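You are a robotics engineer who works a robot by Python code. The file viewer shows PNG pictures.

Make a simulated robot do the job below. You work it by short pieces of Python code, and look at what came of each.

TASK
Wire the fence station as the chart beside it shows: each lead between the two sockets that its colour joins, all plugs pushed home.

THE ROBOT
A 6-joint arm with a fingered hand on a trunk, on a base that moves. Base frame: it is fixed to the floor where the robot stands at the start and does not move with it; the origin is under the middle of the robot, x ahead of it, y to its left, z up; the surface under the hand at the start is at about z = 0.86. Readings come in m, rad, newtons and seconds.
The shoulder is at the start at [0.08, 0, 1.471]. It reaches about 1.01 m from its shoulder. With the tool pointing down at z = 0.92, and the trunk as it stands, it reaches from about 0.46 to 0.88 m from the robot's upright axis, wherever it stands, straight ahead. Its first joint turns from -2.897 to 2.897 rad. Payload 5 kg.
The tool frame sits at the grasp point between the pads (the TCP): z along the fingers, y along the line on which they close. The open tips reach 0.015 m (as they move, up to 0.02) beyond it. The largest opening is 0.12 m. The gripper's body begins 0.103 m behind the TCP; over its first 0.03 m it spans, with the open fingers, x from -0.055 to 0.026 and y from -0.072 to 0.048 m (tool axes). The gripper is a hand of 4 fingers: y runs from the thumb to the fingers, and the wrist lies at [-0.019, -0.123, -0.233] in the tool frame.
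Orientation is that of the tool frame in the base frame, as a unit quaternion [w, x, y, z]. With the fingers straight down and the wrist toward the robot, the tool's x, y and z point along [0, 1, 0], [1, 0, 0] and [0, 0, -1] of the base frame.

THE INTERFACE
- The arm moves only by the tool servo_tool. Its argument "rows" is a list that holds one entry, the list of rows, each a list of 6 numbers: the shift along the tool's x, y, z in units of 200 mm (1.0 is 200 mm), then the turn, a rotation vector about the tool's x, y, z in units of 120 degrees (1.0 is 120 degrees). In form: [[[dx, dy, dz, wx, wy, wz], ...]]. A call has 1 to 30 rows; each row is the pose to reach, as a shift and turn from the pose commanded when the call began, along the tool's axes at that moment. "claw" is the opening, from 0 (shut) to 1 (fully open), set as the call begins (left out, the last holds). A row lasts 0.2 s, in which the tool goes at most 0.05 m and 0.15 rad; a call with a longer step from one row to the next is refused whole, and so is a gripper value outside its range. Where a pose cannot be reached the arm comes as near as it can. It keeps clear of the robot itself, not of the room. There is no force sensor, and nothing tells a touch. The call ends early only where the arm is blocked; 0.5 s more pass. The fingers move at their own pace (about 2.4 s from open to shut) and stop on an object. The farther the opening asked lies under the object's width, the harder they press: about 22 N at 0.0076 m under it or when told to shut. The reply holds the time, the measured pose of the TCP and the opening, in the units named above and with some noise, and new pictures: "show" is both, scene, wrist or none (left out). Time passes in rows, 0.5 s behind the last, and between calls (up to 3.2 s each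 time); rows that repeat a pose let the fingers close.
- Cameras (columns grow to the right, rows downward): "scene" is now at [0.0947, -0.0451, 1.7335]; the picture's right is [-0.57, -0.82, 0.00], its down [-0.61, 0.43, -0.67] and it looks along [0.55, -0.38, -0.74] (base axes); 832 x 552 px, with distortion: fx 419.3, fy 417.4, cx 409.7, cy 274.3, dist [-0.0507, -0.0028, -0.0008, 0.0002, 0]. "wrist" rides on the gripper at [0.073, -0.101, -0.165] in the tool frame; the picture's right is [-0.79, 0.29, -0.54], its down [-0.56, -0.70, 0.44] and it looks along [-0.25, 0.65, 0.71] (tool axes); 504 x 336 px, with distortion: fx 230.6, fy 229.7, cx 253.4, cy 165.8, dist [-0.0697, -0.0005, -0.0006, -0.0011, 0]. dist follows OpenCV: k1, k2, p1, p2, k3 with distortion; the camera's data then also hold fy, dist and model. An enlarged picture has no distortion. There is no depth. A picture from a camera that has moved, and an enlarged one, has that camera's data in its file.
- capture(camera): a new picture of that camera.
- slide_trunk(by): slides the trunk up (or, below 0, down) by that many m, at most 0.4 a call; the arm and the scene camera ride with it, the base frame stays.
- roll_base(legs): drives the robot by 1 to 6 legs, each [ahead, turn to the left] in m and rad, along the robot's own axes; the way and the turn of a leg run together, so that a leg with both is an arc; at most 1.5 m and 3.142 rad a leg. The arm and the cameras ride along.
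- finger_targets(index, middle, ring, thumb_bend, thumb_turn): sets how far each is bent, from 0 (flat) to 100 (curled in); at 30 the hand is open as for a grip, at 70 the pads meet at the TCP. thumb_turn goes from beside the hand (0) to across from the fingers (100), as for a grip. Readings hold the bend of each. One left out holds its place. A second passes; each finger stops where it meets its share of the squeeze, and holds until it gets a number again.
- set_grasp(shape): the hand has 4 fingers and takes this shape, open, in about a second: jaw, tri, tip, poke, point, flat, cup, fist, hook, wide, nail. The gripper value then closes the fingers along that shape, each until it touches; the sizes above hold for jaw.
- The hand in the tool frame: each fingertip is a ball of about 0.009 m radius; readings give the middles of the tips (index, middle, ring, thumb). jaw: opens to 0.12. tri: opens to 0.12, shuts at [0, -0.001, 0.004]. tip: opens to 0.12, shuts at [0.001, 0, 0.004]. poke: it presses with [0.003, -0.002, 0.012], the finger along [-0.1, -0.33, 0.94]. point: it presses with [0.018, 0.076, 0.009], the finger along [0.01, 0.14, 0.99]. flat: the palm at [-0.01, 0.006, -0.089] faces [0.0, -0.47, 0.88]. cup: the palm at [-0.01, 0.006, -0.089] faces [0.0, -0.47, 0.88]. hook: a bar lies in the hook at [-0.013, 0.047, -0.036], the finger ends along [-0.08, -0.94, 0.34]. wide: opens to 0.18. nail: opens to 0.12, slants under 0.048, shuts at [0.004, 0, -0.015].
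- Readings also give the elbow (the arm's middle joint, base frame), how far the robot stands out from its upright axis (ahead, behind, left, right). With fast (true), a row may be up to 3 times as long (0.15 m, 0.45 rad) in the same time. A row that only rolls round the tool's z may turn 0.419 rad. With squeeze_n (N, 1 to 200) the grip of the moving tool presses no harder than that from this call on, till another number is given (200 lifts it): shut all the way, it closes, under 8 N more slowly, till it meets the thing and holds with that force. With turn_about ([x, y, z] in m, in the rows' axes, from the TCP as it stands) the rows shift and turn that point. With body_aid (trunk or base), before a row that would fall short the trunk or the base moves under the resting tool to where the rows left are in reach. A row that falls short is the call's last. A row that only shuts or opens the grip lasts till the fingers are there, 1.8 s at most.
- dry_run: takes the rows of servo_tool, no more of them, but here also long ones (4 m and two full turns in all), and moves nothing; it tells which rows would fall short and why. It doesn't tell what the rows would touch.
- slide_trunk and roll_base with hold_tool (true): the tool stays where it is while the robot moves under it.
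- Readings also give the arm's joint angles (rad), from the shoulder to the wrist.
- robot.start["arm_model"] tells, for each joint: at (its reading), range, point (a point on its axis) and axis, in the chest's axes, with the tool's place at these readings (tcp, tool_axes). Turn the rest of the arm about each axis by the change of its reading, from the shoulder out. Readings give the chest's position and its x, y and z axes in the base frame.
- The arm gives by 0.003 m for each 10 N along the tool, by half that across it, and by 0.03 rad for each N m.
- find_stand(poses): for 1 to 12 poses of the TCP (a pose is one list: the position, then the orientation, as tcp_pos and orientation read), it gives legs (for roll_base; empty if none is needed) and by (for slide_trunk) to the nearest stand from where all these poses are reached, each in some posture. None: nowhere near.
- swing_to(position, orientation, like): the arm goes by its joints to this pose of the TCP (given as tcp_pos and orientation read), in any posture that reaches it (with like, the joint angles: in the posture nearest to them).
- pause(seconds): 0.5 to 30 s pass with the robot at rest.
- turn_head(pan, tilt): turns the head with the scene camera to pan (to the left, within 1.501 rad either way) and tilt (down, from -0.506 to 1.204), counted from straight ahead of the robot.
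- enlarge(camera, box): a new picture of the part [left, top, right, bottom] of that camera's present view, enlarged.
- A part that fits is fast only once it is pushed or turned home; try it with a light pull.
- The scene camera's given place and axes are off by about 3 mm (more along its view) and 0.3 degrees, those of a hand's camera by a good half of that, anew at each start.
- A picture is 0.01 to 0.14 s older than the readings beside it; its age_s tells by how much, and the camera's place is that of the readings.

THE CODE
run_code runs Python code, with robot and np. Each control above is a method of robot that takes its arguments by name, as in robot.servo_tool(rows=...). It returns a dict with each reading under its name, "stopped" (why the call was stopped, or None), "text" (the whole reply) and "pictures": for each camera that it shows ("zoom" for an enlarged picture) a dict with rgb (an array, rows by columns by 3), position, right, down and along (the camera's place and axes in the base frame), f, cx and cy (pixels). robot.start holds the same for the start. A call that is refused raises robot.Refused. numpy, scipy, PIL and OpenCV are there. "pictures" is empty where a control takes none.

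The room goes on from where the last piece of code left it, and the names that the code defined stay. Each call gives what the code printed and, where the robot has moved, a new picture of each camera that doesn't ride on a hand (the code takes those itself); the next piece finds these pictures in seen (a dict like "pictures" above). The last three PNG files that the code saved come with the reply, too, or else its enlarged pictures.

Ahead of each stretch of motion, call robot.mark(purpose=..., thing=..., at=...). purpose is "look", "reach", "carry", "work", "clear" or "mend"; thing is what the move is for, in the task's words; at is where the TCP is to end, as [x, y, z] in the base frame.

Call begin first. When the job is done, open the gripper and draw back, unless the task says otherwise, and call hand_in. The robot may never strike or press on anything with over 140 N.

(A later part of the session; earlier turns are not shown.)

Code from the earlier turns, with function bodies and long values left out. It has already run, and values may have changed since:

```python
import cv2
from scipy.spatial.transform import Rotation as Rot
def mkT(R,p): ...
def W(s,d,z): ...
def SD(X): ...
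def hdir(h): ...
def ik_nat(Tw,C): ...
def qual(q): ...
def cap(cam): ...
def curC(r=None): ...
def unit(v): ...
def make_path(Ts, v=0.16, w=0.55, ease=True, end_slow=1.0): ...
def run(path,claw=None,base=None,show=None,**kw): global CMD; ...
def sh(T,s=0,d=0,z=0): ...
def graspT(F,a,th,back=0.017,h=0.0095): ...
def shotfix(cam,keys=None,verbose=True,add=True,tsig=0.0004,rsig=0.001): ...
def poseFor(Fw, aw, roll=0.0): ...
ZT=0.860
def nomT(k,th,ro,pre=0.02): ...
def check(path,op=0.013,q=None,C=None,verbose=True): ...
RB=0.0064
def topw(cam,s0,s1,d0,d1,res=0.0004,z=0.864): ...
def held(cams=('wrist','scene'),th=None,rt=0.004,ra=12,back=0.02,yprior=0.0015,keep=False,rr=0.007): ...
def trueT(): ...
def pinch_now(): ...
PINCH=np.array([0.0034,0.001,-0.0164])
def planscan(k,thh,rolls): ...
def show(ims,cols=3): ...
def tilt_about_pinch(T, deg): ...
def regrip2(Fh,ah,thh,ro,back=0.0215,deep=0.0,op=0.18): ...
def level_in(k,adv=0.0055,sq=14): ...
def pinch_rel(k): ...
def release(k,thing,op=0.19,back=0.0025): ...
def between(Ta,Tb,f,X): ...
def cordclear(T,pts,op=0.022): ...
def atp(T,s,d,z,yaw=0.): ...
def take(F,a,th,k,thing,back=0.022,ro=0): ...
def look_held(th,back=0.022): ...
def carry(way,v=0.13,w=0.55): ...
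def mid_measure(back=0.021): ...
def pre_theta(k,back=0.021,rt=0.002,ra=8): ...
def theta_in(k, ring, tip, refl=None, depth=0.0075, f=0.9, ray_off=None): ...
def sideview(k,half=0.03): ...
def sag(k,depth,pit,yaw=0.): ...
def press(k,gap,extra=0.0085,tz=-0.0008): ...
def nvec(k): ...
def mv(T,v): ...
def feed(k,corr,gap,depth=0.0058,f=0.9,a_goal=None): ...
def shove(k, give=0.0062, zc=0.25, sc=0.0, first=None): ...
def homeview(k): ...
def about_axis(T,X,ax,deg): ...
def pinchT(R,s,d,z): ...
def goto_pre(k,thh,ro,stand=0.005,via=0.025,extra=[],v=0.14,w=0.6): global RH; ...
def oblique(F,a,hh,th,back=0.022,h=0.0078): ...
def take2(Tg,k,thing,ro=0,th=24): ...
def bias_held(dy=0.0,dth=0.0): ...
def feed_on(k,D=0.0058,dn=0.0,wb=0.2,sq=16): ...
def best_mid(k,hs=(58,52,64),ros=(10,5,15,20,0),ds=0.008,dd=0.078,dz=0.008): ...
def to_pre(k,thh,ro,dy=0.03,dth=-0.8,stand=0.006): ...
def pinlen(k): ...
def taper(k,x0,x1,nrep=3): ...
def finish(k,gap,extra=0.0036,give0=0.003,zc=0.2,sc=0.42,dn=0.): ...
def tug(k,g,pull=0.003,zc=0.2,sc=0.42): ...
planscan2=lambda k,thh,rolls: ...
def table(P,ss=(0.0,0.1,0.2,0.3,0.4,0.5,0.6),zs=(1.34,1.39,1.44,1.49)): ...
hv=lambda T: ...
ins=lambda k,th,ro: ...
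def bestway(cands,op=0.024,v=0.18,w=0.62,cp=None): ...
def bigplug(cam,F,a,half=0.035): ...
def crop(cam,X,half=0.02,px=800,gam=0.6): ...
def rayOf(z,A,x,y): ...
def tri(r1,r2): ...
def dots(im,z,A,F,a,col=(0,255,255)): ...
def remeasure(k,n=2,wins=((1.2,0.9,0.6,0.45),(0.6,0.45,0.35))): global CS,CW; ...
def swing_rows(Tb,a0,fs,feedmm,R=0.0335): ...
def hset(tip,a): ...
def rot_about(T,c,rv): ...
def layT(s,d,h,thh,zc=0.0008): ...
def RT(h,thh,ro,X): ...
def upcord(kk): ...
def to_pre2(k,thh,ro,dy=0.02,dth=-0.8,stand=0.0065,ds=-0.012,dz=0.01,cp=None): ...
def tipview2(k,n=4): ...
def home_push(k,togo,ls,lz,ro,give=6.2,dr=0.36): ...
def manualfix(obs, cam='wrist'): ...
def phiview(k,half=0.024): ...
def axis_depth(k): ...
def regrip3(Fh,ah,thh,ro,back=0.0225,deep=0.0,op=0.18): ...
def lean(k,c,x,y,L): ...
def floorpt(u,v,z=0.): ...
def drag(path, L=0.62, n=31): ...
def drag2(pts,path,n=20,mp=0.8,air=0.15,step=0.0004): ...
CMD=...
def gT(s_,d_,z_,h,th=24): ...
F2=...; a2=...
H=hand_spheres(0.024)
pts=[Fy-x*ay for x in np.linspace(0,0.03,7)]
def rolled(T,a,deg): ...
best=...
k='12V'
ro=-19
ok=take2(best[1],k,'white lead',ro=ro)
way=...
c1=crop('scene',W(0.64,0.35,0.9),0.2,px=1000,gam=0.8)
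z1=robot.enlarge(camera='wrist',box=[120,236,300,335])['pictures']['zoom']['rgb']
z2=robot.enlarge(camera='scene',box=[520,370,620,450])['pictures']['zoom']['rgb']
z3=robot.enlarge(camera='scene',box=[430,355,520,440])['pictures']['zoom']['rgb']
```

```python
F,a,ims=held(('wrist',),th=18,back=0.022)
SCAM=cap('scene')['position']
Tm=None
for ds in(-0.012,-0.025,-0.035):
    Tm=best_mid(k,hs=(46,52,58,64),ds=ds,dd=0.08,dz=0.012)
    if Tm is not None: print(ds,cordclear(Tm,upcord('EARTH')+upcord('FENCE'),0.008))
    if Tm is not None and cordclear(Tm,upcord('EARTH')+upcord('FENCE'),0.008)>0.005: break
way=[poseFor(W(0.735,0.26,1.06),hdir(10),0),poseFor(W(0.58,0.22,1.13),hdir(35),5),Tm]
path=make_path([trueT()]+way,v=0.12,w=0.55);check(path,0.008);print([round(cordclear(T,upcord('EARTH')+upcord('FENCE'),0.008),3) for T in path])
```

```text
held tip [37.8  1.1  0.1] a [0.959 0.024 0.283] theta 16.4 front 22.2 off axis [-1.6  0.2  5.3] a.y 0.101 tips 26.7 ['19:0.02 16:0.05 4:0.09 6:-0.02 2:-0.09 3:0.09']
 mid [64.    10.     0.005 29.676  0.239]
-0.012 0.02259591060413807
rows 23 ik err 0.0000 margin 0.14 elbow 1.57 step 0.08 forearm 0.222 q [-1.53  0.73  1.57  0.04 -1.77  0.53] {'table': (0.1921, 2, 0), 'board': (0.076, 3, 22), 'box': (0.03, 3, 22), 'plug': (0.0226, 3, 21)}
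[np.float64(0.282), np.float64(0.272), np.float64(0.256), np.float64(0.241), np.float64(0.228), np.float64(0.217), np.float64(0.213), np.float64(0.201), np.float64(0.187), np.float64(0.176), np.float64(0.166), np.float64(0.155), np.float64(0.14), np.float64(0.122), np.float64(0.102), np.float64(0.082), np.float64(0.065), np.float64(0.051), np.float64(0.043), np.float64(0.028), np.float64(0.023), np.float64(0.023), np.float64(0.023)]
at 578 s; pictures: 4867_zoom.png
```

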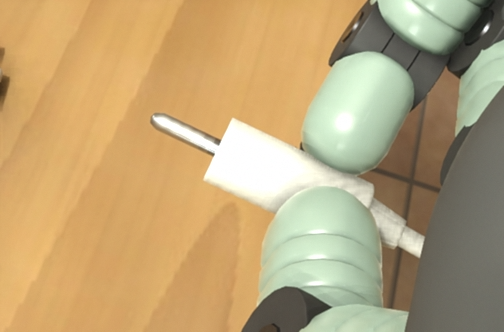

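```python
robot.mark(purpose='carry',thing='white lead',at=nomT(k,24,ro)[:3,3].tolist())
carry(way,v=0.12);print(pinch_now()[2])
F,a=mid_measure(0.022)
show([topw('scene',0.2,1.06,0.0,0.48,res=0.0006)],1)
```

```text
rows 23 ik err 0.0000 margin 0.14 elbow 1.57 step 0.08 forearm 0.222 q [-1.53  0.73  1.57  0.04 -1.77  0.53] {'table': (0.1921, 2, 0), 'board': (0.076, 3, 22), 'box': (0.03, 3, 22), 'plug': (0.0226, 3, 21)}
t 583.3 stop None tcp [0.444  0.1411 1.1304] open 0.0038 q [-1.525, 0.735, 0.0, 1.569, 0.042, -1.77, 0.531]
  off cmd (s,d,z mm) [ 3.8 -0.7 -1.6] rot mrad [3.8 2.9 5.4] tips [0.0058, 0.0098, -0.0134] [0.0041, -0.0147, -0.0171] bend [75.0, 100.0, 100.0, 48.0, 100.0]
0.024836062489855353
 held tip [38.9 -1.3 -3. ] a [ 0.97  -0.016  0.245] theta 14.2 front 22.3 off axis [-0.9 -1.3  3.5] a.y 0.087 tips 24.8 ['13:0.04 16:0.12 4:0.07 6:-0.01 0:0.00 3:-0.02']
 held tip [38.2  0.1 -0.4] a [ 0.962 -0.003  0.275] theta 15.9 front 22.4 off axis [-1.4 -0.3  5. ] ['20:0.07 16:0.16 4:-0.06 6:-0.00 2:-0.01 3:0.06', '8:-0.04 15:0.20 3:-0.04 6:-0.07 1:-0.30 3:0.10']
at 584 s; pictures: scene, v179.png, v180.png
```

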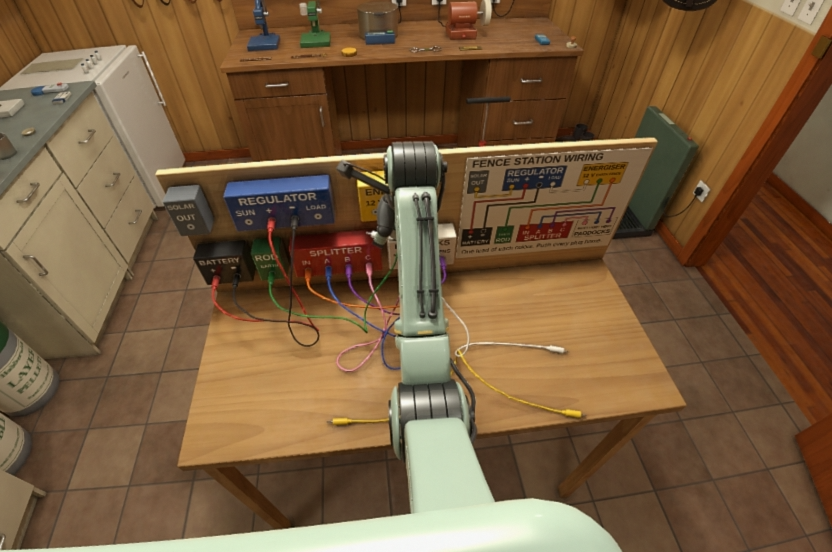

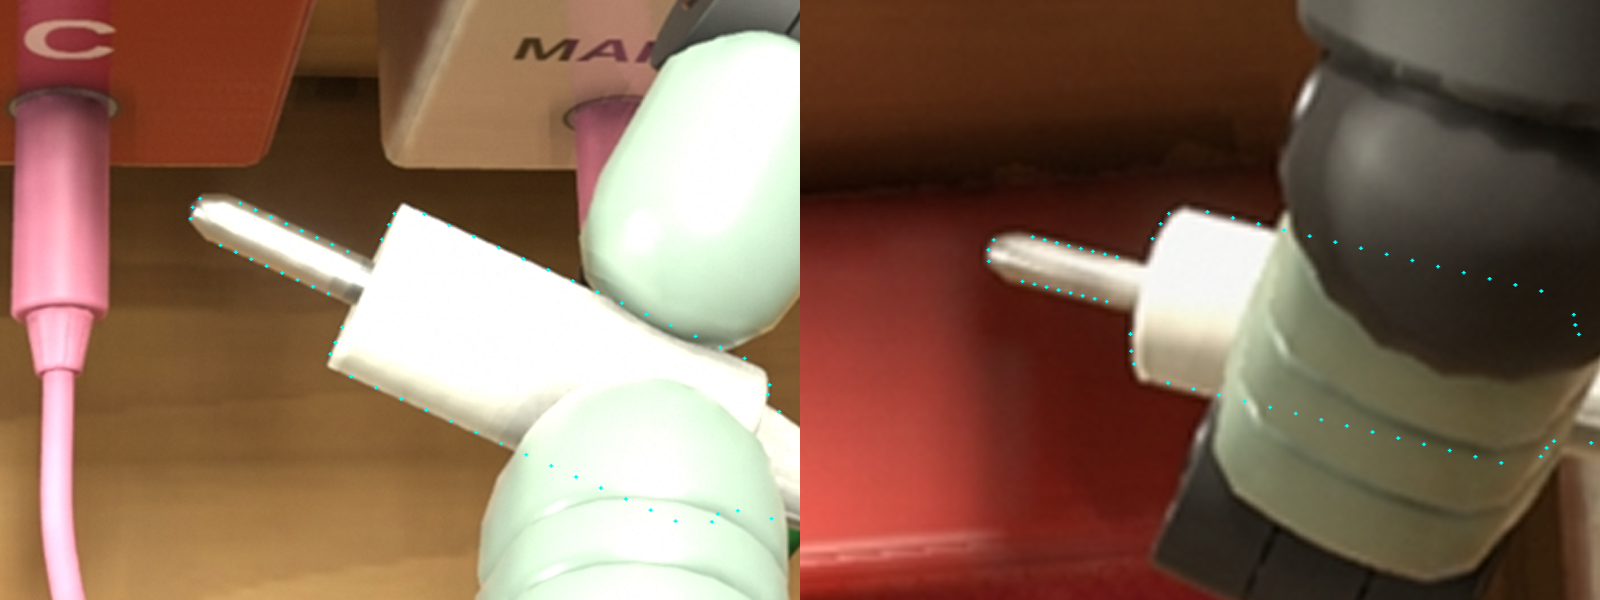

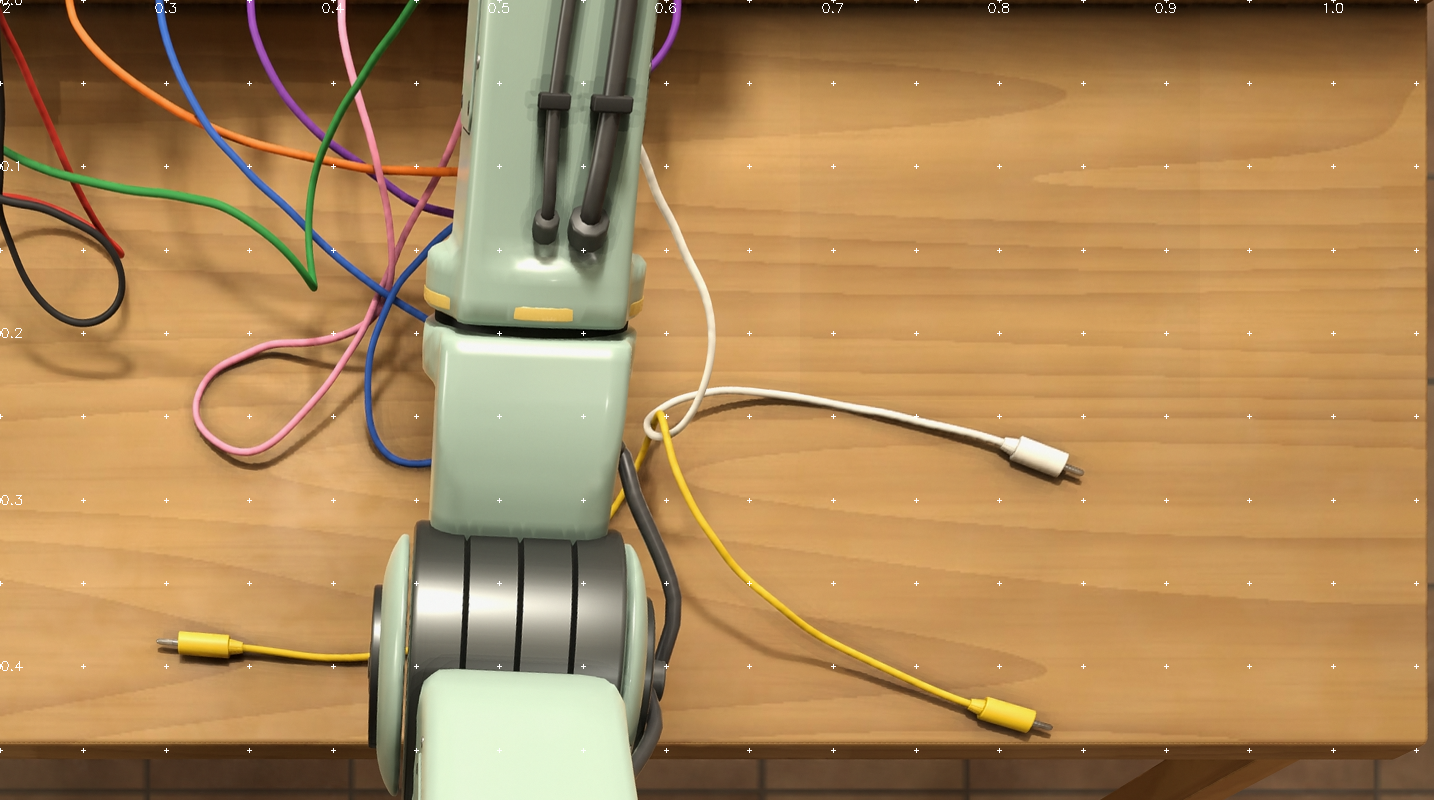

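```python
for t_ in (16,19,22): planscan(k,t_,(-19,))
```

```text
16 -19 cam [0.269 0.053 1.264] {'board': (0.0397, 18), 'box': (0.0206, 0), 'plug': (0.0115, 2)} ik 0.29 0.26
19 -19 cam [0.269 0.063 1.265] {'board': (0.0487, 18), 'box': (0.0208, 0), 'plug': (0.0113, 2)} ik 0.31 0.28
22 -19 cam [0.269 0.072 1.265] {'board': (0.0577, 18), 'box': (0.0211, 0), 'plug': (0.0112, 2)} ik 0.33 0.31
at 584 s; pictures: none, as the robot has not moved
```

```python
to_pre2(k,19,ro,dy=0.005,dth=-0.8,ds=-0.012,dz=0.01,cp=upcord('EARTH'))
e=pre_theta(k,0.022)
```

```text
cords [0.023, 0.024, 0.025, 0.026, 0.027, 0.028, 0.028, 0.029, 0.029, 0.028, 0.028, 0.026, 0.023, 0.018, 0.018]
rows 15 ik err 0.0000 margin 0.24 elbow 0.97 step 0.12 forearm 0.230 q [-1.88  0.89  0.97 -1.05 -1.72  1.69] {'table': (0.2572, 11, 12), 'board': (0.0617, 18, 14), 'box': (0.0324, 3, 0), 'plug': (0.0143, 2, 14)}
t 587.1 stop None tcp [0.4384 0.0915 1.1188] open 0.0041 q [-1.883, 0.895, 0.0, 0.967, -1.049, -1.717, 1.686]
  off cmd (s,d,z mm) [ 1.6 -1.   1. ] rot mrad [-4.4  1.7 -6.1] tips [0.0058, 0.0098, -0.0134] [0.0039, -0.015, -0.0168] bend [75.0, 100.0, 100.0, 48.0, 100.0]
 fix wrist [] [0. 0. 0. 0. 0. 0.] rms 0.00
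 held tip [38.   0.  -0.2] a [ 0.96  -0.005  0.28 ] theta 16.3 front 22.4 off axis [-1.4 -0.2  4.8] a.y 0.106 tips 25.1 ['12:-0.01 13:0.02 4:0.08 5:-0.10 2:-0.18 3:0.15']
 tip - socket (s,d,z) mm [-1.72  4.32 -1.68] axis: right -1.5 up 2.6 deg
 tipview: 25 px/mm; graze 7.3 deg; n [0.64 0.77] ray [ 0.76 -0.63]
at 587 s; pictures: scene, v181.png
```

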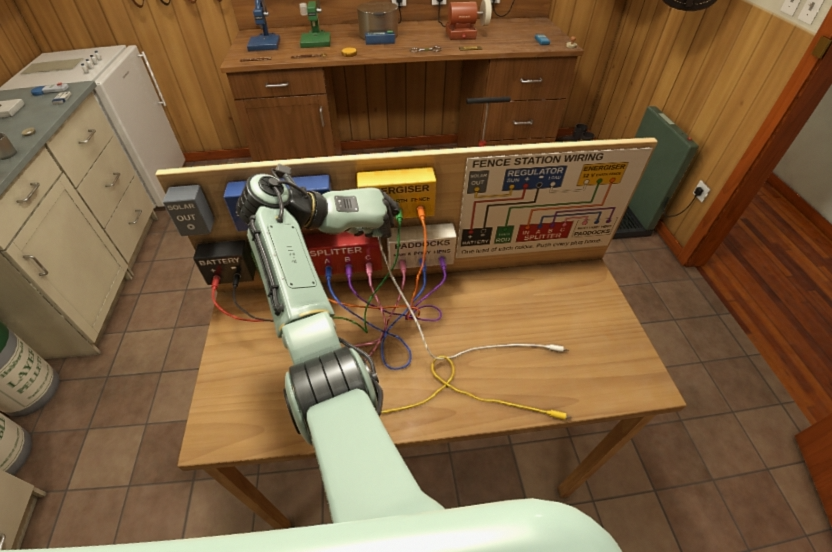

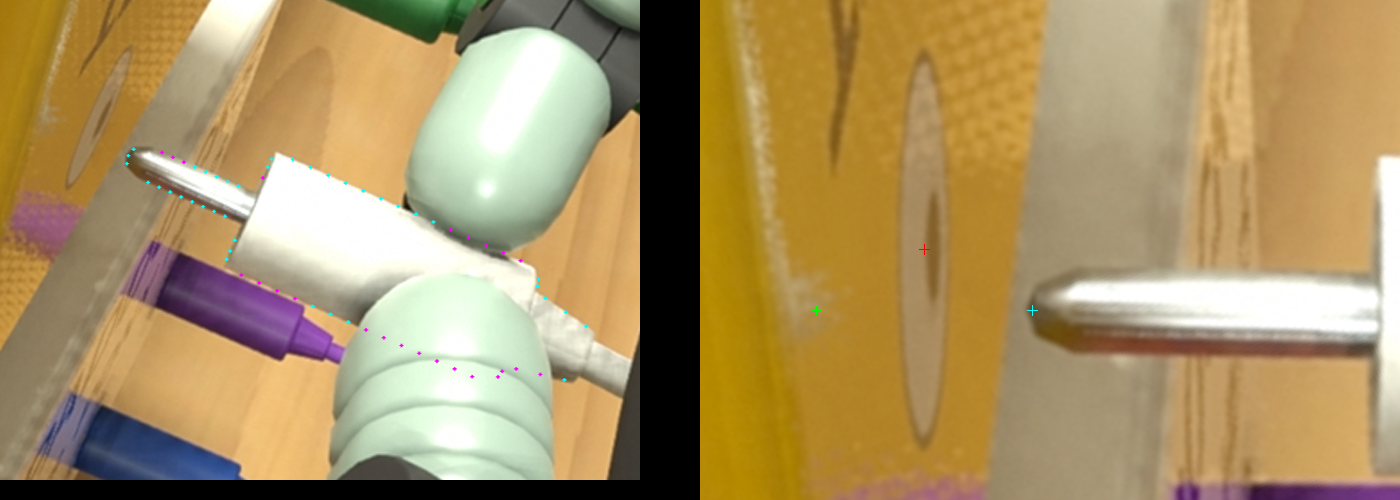

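```python
theta_in(k,(225,249),(331,311),ray_off=-0.00025,depth=0.0028,f=0.5)
print(pinch_now()[2],np.round(pinch_rel(k)*1e3,1));show([sideview(k)],1)
```

```text
lateral -2.48 along ray -0.25 gap 4.27
rows 5 ik err 0.0001 margin 0.27 elbow 0.89 step 0.02 forearm 0.299 q [-1.88  0.94  0.89 -1.04 -1.73  1.71] {'table': (0.2588, 11, 0), 'board': (0.0508, 18, 4), 'box': (0.0277, 0, 4), 'plug': (0.0132, 2, 4)}
t 588.6 stop None tcp [0.4397 0.0841 1.1211] open 0.0042 q [-1.876, 0.939, 0.0, 0.888, -1.038, -1.716, 1.7]
  off cmd (s,d,z mm) [ 1.6 -1.6  0.8] rot mrad [-1.   6.3 -8.5] tips [0.0058, 0.0098, -0.0134] [0.0031, -0.0143, -0.0167] bend [75.0, 100.0, 100.0, 48.0, 100.0]
0.024474272205726566 [-1.3 35.2  4. ]
at 589 s; pictures: scene, v182.png
```

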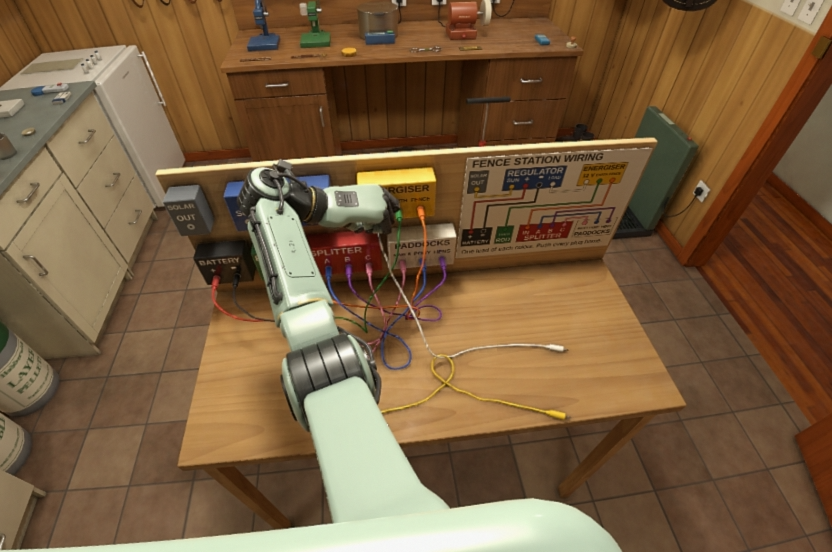

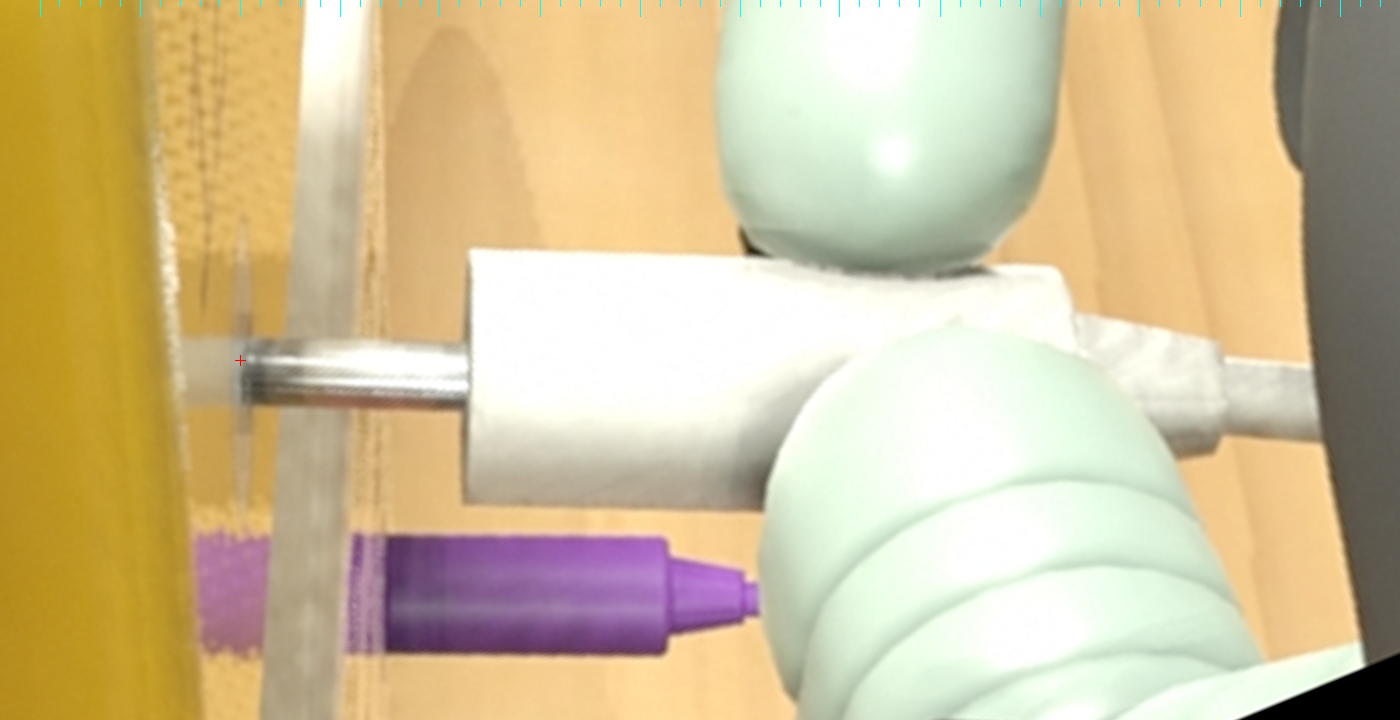

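```python
feed_on(k,0.0066,0.0006,wb=0,sq=14)
print(pinch_now()[2],np.round(pinch_rel(k)*1e3,1));show([sideview(k)],1)
```

```text
t 590.0 stop None tcp [0.4398 0.0791 1.1209] open 0.0028 q [-1.874, 0.962, 0.0, 0.843, -1.037, -1.703, 1.717]
  off cmd (s,d,z mm) [ 1.4 -0.   0.1] rot mrad [-1.2  4.3 -8.8] tips [0.0047, 0.0082, -0.0137] [0.0031, -0.0143, -0.0167] bend [75.0, 100.0, 100.0, 48.0, 100.0]
0.022755438910291314 [-0.8 30.6  5.4]
at 590 s; pictures: scene, v183.png
```

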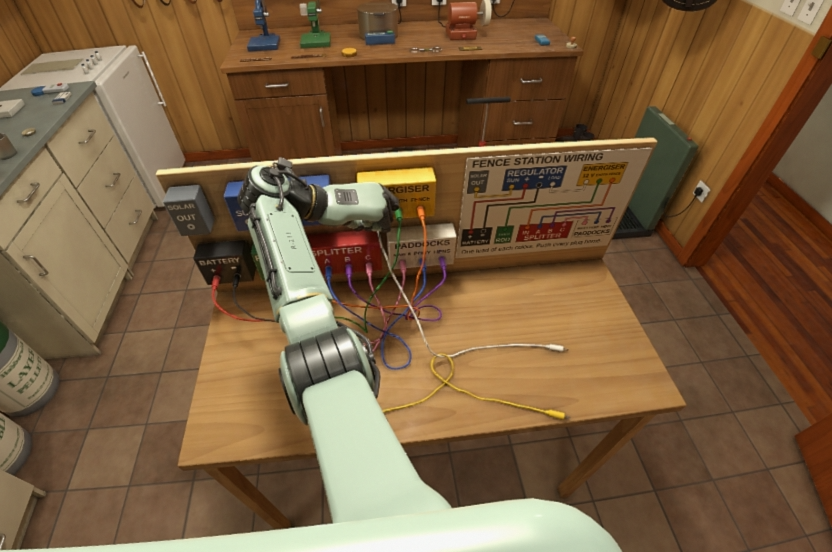

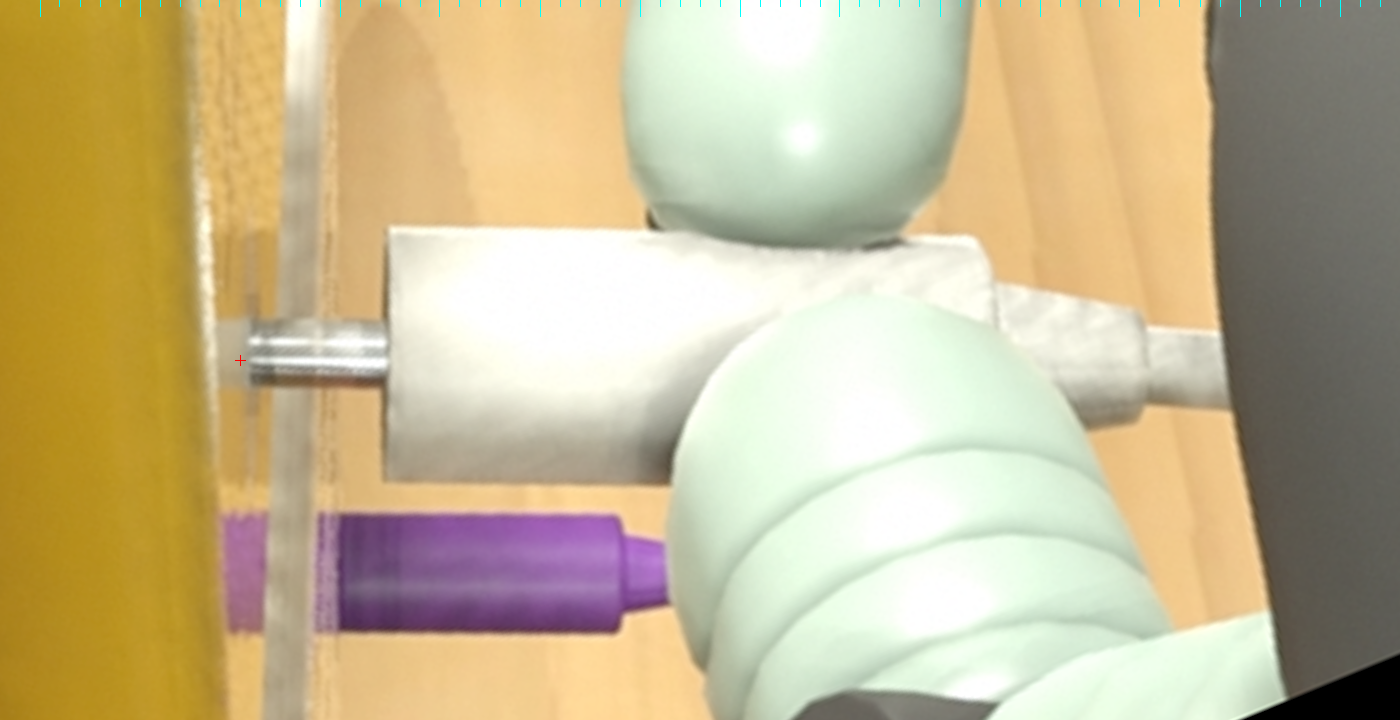

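```python
regrip2(*sag(k,0.00675,2.8),25,ro,back=0.0385,deep=-0.0018,op=0.16)
print(np.round(pinch_rel(k)*1e3,1),nvec(k));show([sideview(k)],1)
```

```text
rows 3 ik err 0.0000 margin 0.31 elbow 0.92 step 0.08 forearm 0.273 q [-1.89  0.82  1.07 -1.06 -1.66  1.73] {'table': (0.2506, 11, 2), 'board': (0.0564, 18, 0), 'box': (0.0256, 0, 0), 'plug': (0.0091, 2, 1)}
t 592.3 stop None tcp [0.4401 0.0907 1.1155] open 0.021 q [-1.883, 0.82, 0.0, 1.079, -1.059, -1.66, 1.724]
  off cmd (s,d,z mm) [ 3.6 -0.8  1.4] rot mrad [2.  1.5 5.9] tips [0.0043, 0.0194, -0.0146] [0.0025, -0.0199, -0.0163] bend [72.0, 93.0, 95.0, 48.0, 100.0]
 pinch [-0.4 42.6 -0.1] goal [-0.6 45.4 -0.5]
[-0.4 42.6 -0.1] (array([-0.14  , -0.6304,  0.7635]), array([-0.1655, -0.7454, -0.6458]))
at 592 s; pictures: scene, v184.png
```

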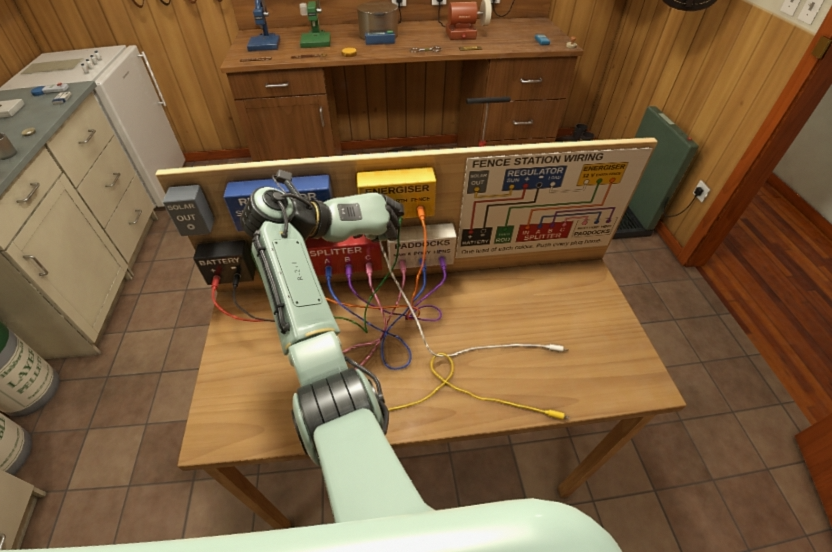

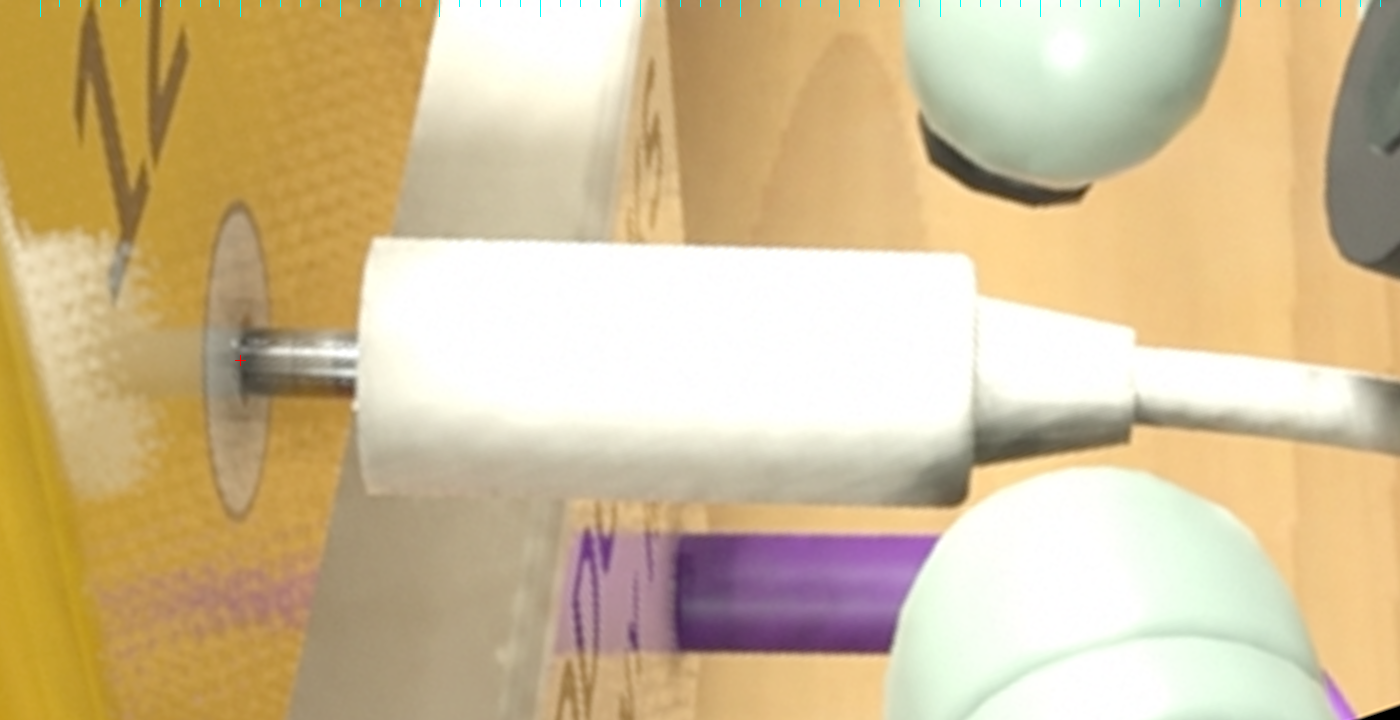

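```python
run([sh(CMD,s=0.0001,d=0.0018,z=-0.0004)]*3,base=CMD,claw=0.0,squeeze_n=12)
print(pinch_now()[2],np.round(pinch_rel(k)*1e3,1))
show([sideview(k)],1)
```

```text
t 593.3 stop None tcp [0.4408 0.091  1.1142] open 0.0012 q [-1.885, 0.815, 0.0, 1.086, -1.061, -1.665, 1.723]
  off cmd (s,d,z mm) [ 4.2 -2.3  0.5] rot mrad [ 1.8 -0.4  5.5] tips [0.0046, 0.0092, -0.0144] [0.0026, -0.0133, -0.0161] bend [75.0, 93.0, 95.0, 50.0, 100.0]
0.022652593670482855 [-0.2 44.6 -0.9]
at 593 s; pictures: scene, v185.png
```

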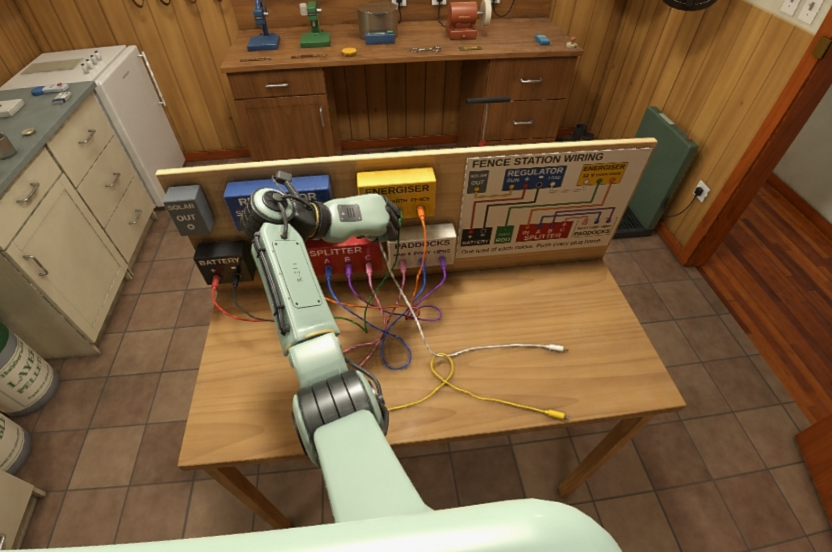

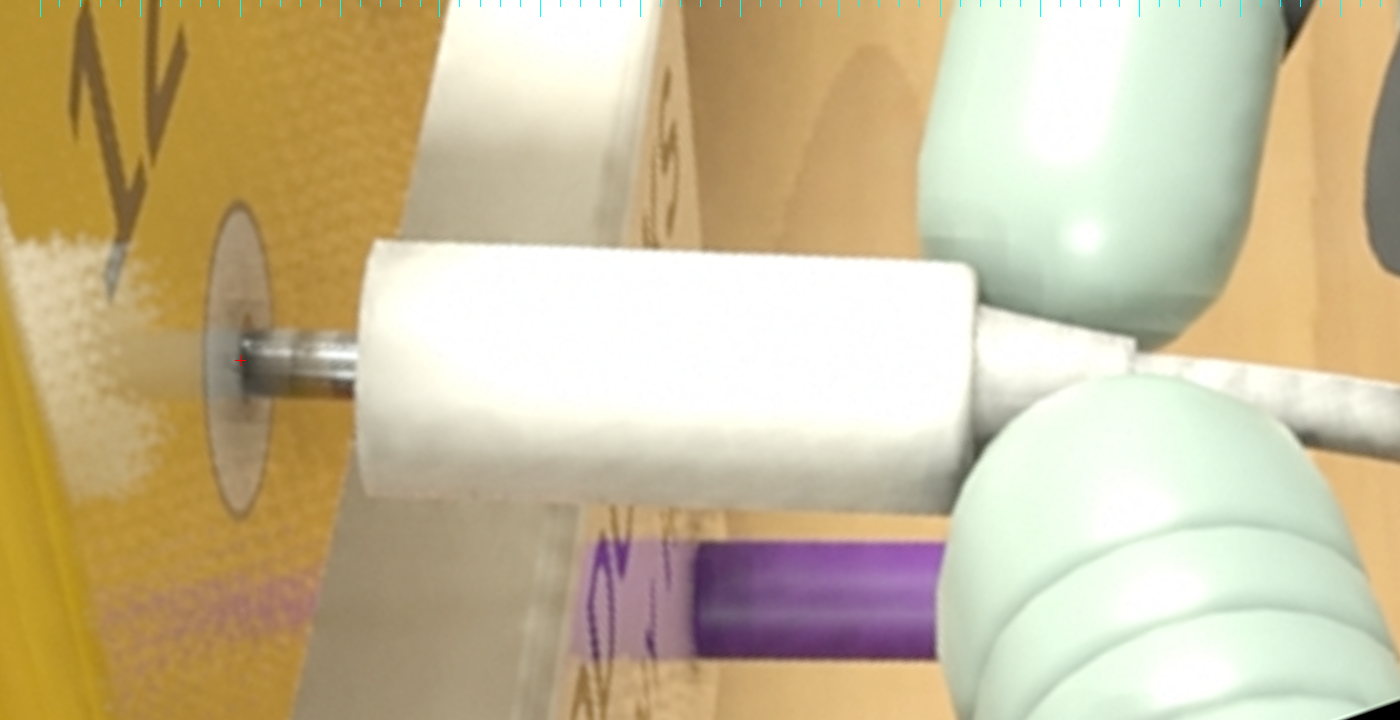

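```python
home_push(k,7.9,0.3,1.8,ro,give=7)
show([sideview(k)],1)
```

```text
t 594.7 stop None tcp [0.4405 0.0838 1.1156] open 0.0001 q [-1.881, 0.852, 0.0, 1.014, -1.059, -1.648, 1.754]
  off cmd (s,d,z mm) [5.8 5.4 1.3] rot mrad [-3.   1.5  9.1] tips [0.0049, 0.008, -0.0134] [0.0017, -0.0115, -0.0178] bend [75.0, 100.0, 100.0, 49.0, 100.0]
0.02024475240648796 [ 0.1 36.8 -1.2]
at 595 s; pictures: scene, v186.png
```

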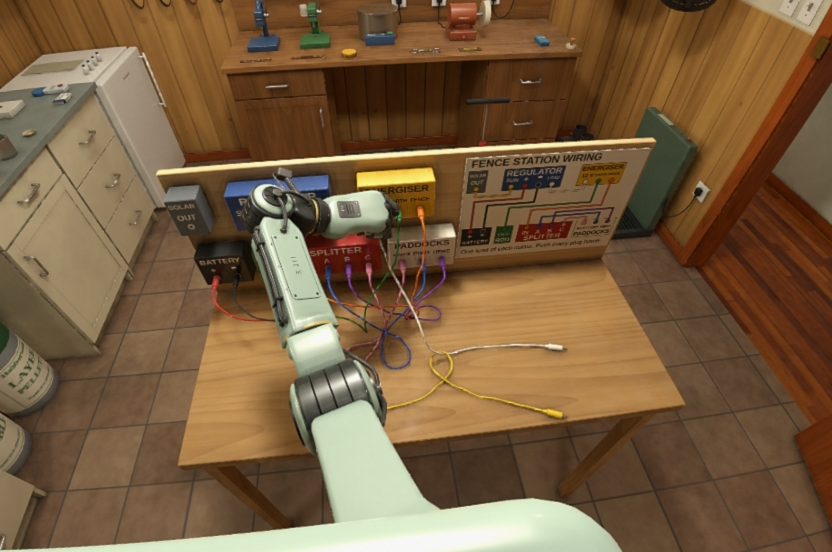

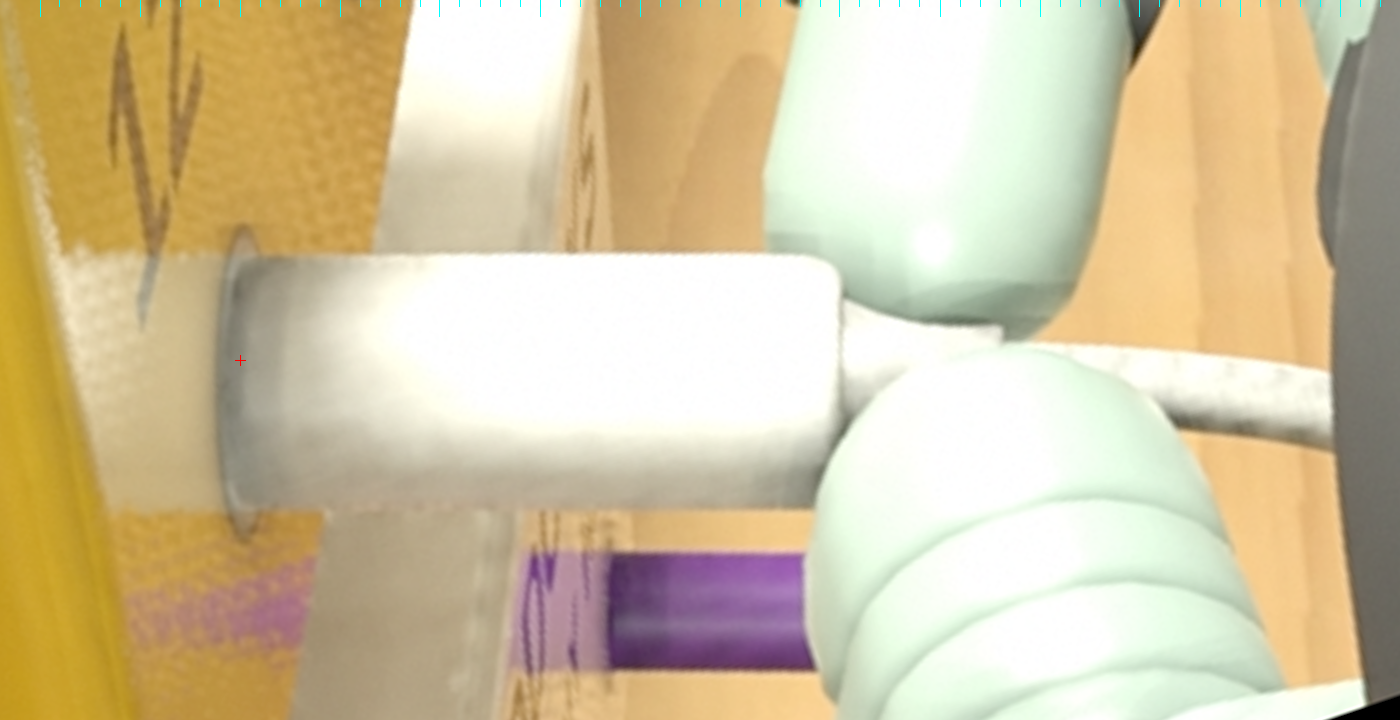

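```python
tug(k,0.007,sc=0.35)
shotfix('scene',add=False,verbose=False)
c1=crop('scene',W(0.56,0.29,0.9),0.075,px=720,gam=0.85)
show([cv2.resize(sideview(k),None,fx=0.85,fy=0.85),c1[0]],2)
show([topw('scene',0.2,1.06,0.0,0.48,res=0.0006)],1)
```

```text
t 595.6 stop None tcp [0.4405 0.0856 1.1161] open 0.0001 q [-1.881, 0.834, 0.0, 1.058, -1.059, -1.656, 1.731]
  off cmd (s,d,z mm) [ 3.4 -2.9  0.4] rot mrad [ 2.2 -0.   3.6] tips [0.0049, 0.008, -0.0134] [0.0028, -0.0117, -0.0159] bend [75.0, 100.0, 100.0, 49.0, 100.0]
 pinch [ 0.8 39.   1. ]
at 596 s; pictures: scene, v188.png
```

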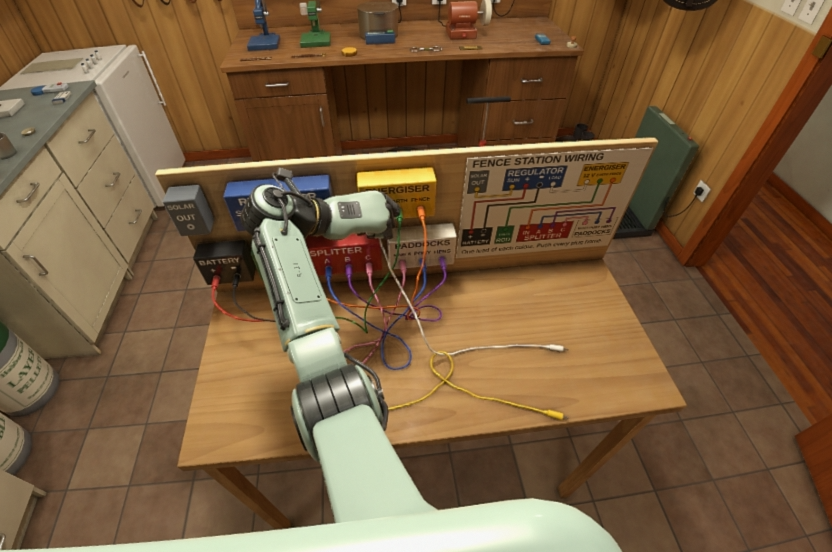

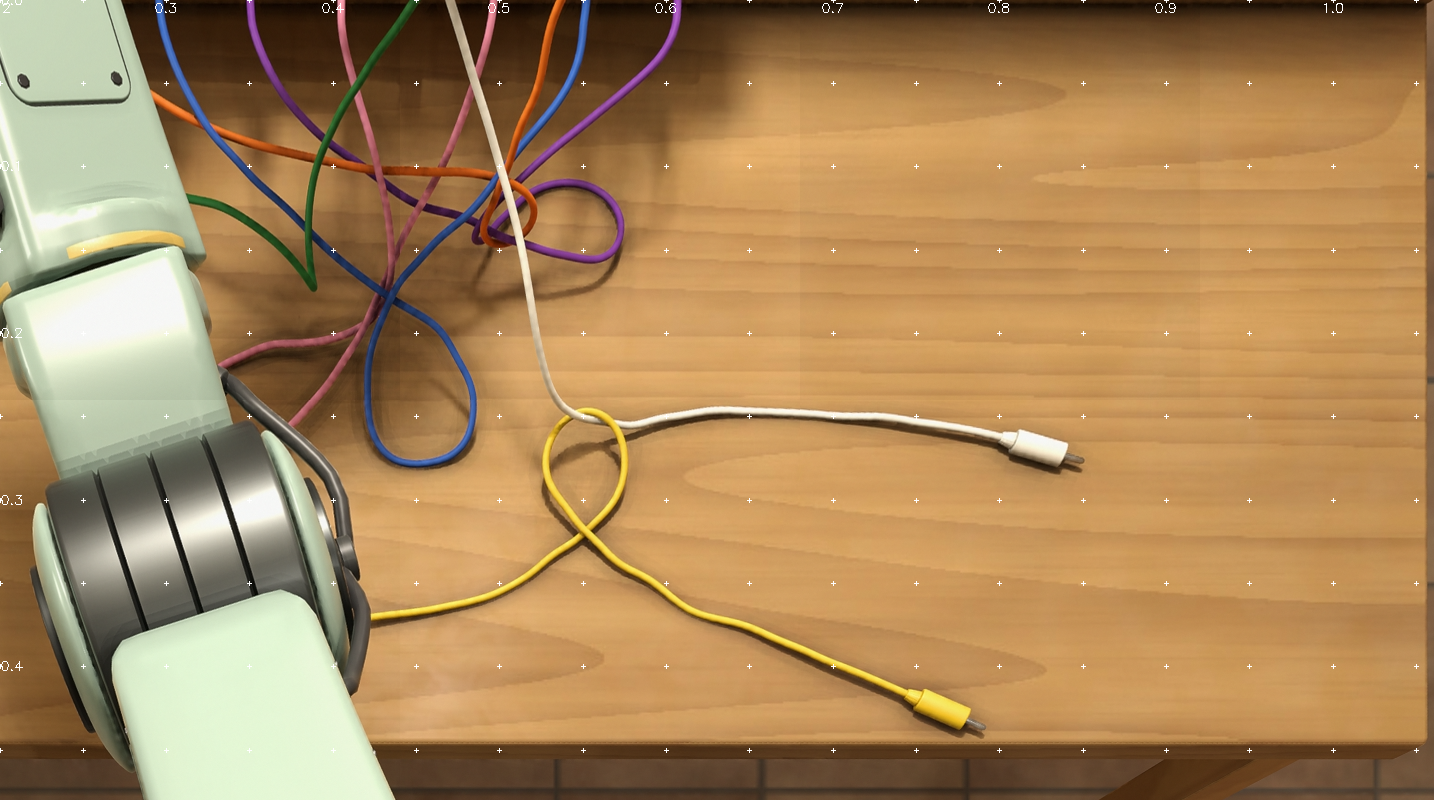

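View /workdir/runs/start0/v187.png

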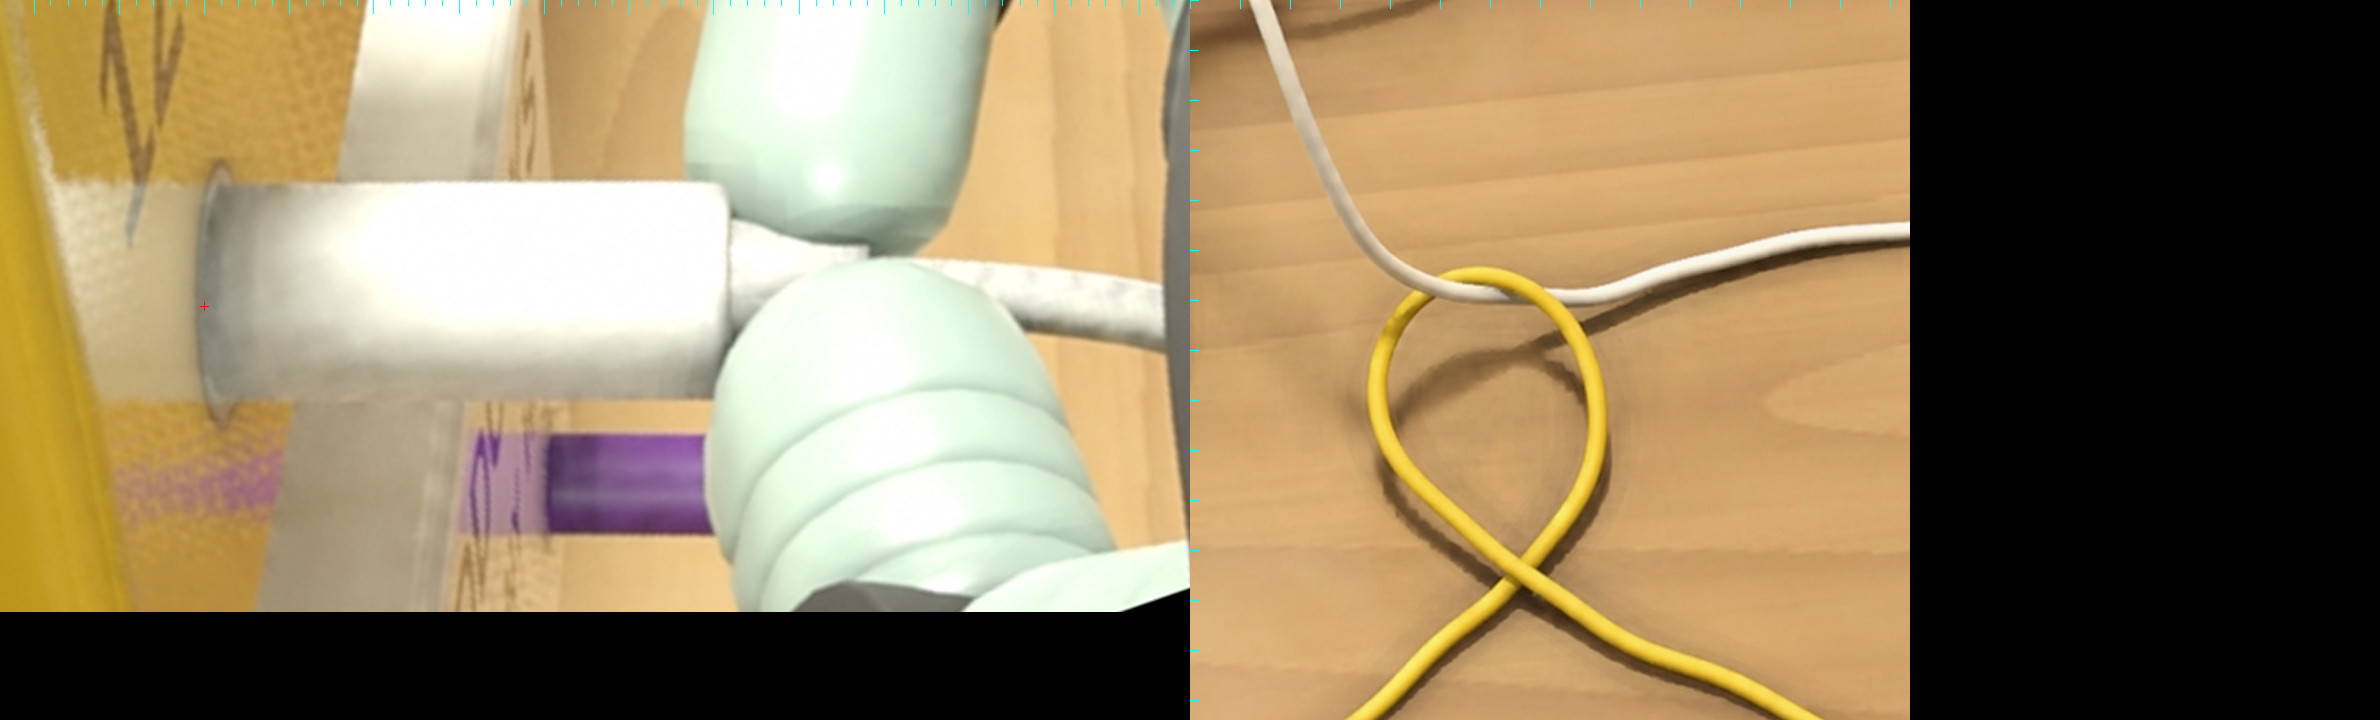

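```python
T0_,T1_=release(k,'white lead',op=0.17,back=0.0015)
cpw=[W(.433,.095,1.128),W(.437,.11,1.118),W(.445,.125,1.10),W(.455,.14,1.07),W(.47,.16,1.03),W(.49,.19,.98),W(.51,.22,.93),W(.53,.25,.89)]
Fy=W(0.307,0.387,ZT+RB);ay=hdir(88);Th=sh(graspT(Fy,ay,24,0.0235,0.0078),z=0.033)
c=[[T0_,T1_,between(T1_,Th,f,W(s_,d_,z_)),Th] for f,s_,d_,z_ in((0.3,0.385,0.2,1.12),(0.25,0.39,0.18,1.14),(0.4,0.37,0.24,1.08),(0.2,0.38,0.2,1.12))]
o=bestway(c,cp=cpw);check(make_path(c[0],v=0.18,w=0.62),0.024)
```

```text
t 596.6 stop None tcp [0.4415 0.0855 1.1171] open 0.0211 q [-1.881, 0.836, 0.0, 1.052, -1.059, -1.655, 1.731]
  off cmd (s,d,z mm) [ 4.3 -1.5  1.4] rot mrad [ 2.2 -0.   3.6] tips [0.0037, 0.0202, -0.0153] [0.0032, -0.0206, -0.0157] bend [72.0, 93.0, 95.0, 48.0, 100.0]
[(np.float64(0.285), 17, np.float64(0.033)), (np.float64(0.284), 18, np.float64(0.034)), (np.float64(0.281), 17, np.float64(0.03)), (np.float64(0.263), 17, np.float64(0.034))]
rows 17 ik err 0.0001 margin 0.29 elbow 1.06 step 0.21 forearm 0.169 q [-1.65 -0.14  1.98  0.28 -1.14  0.23] {'table': (0.0358, 2, 16), 'board': (0.0768, 18, 0), 'box': (0.0308, 0, 0), 'plug': (0.0088, 0, 0)}
at 597 s; pictures: scene
```

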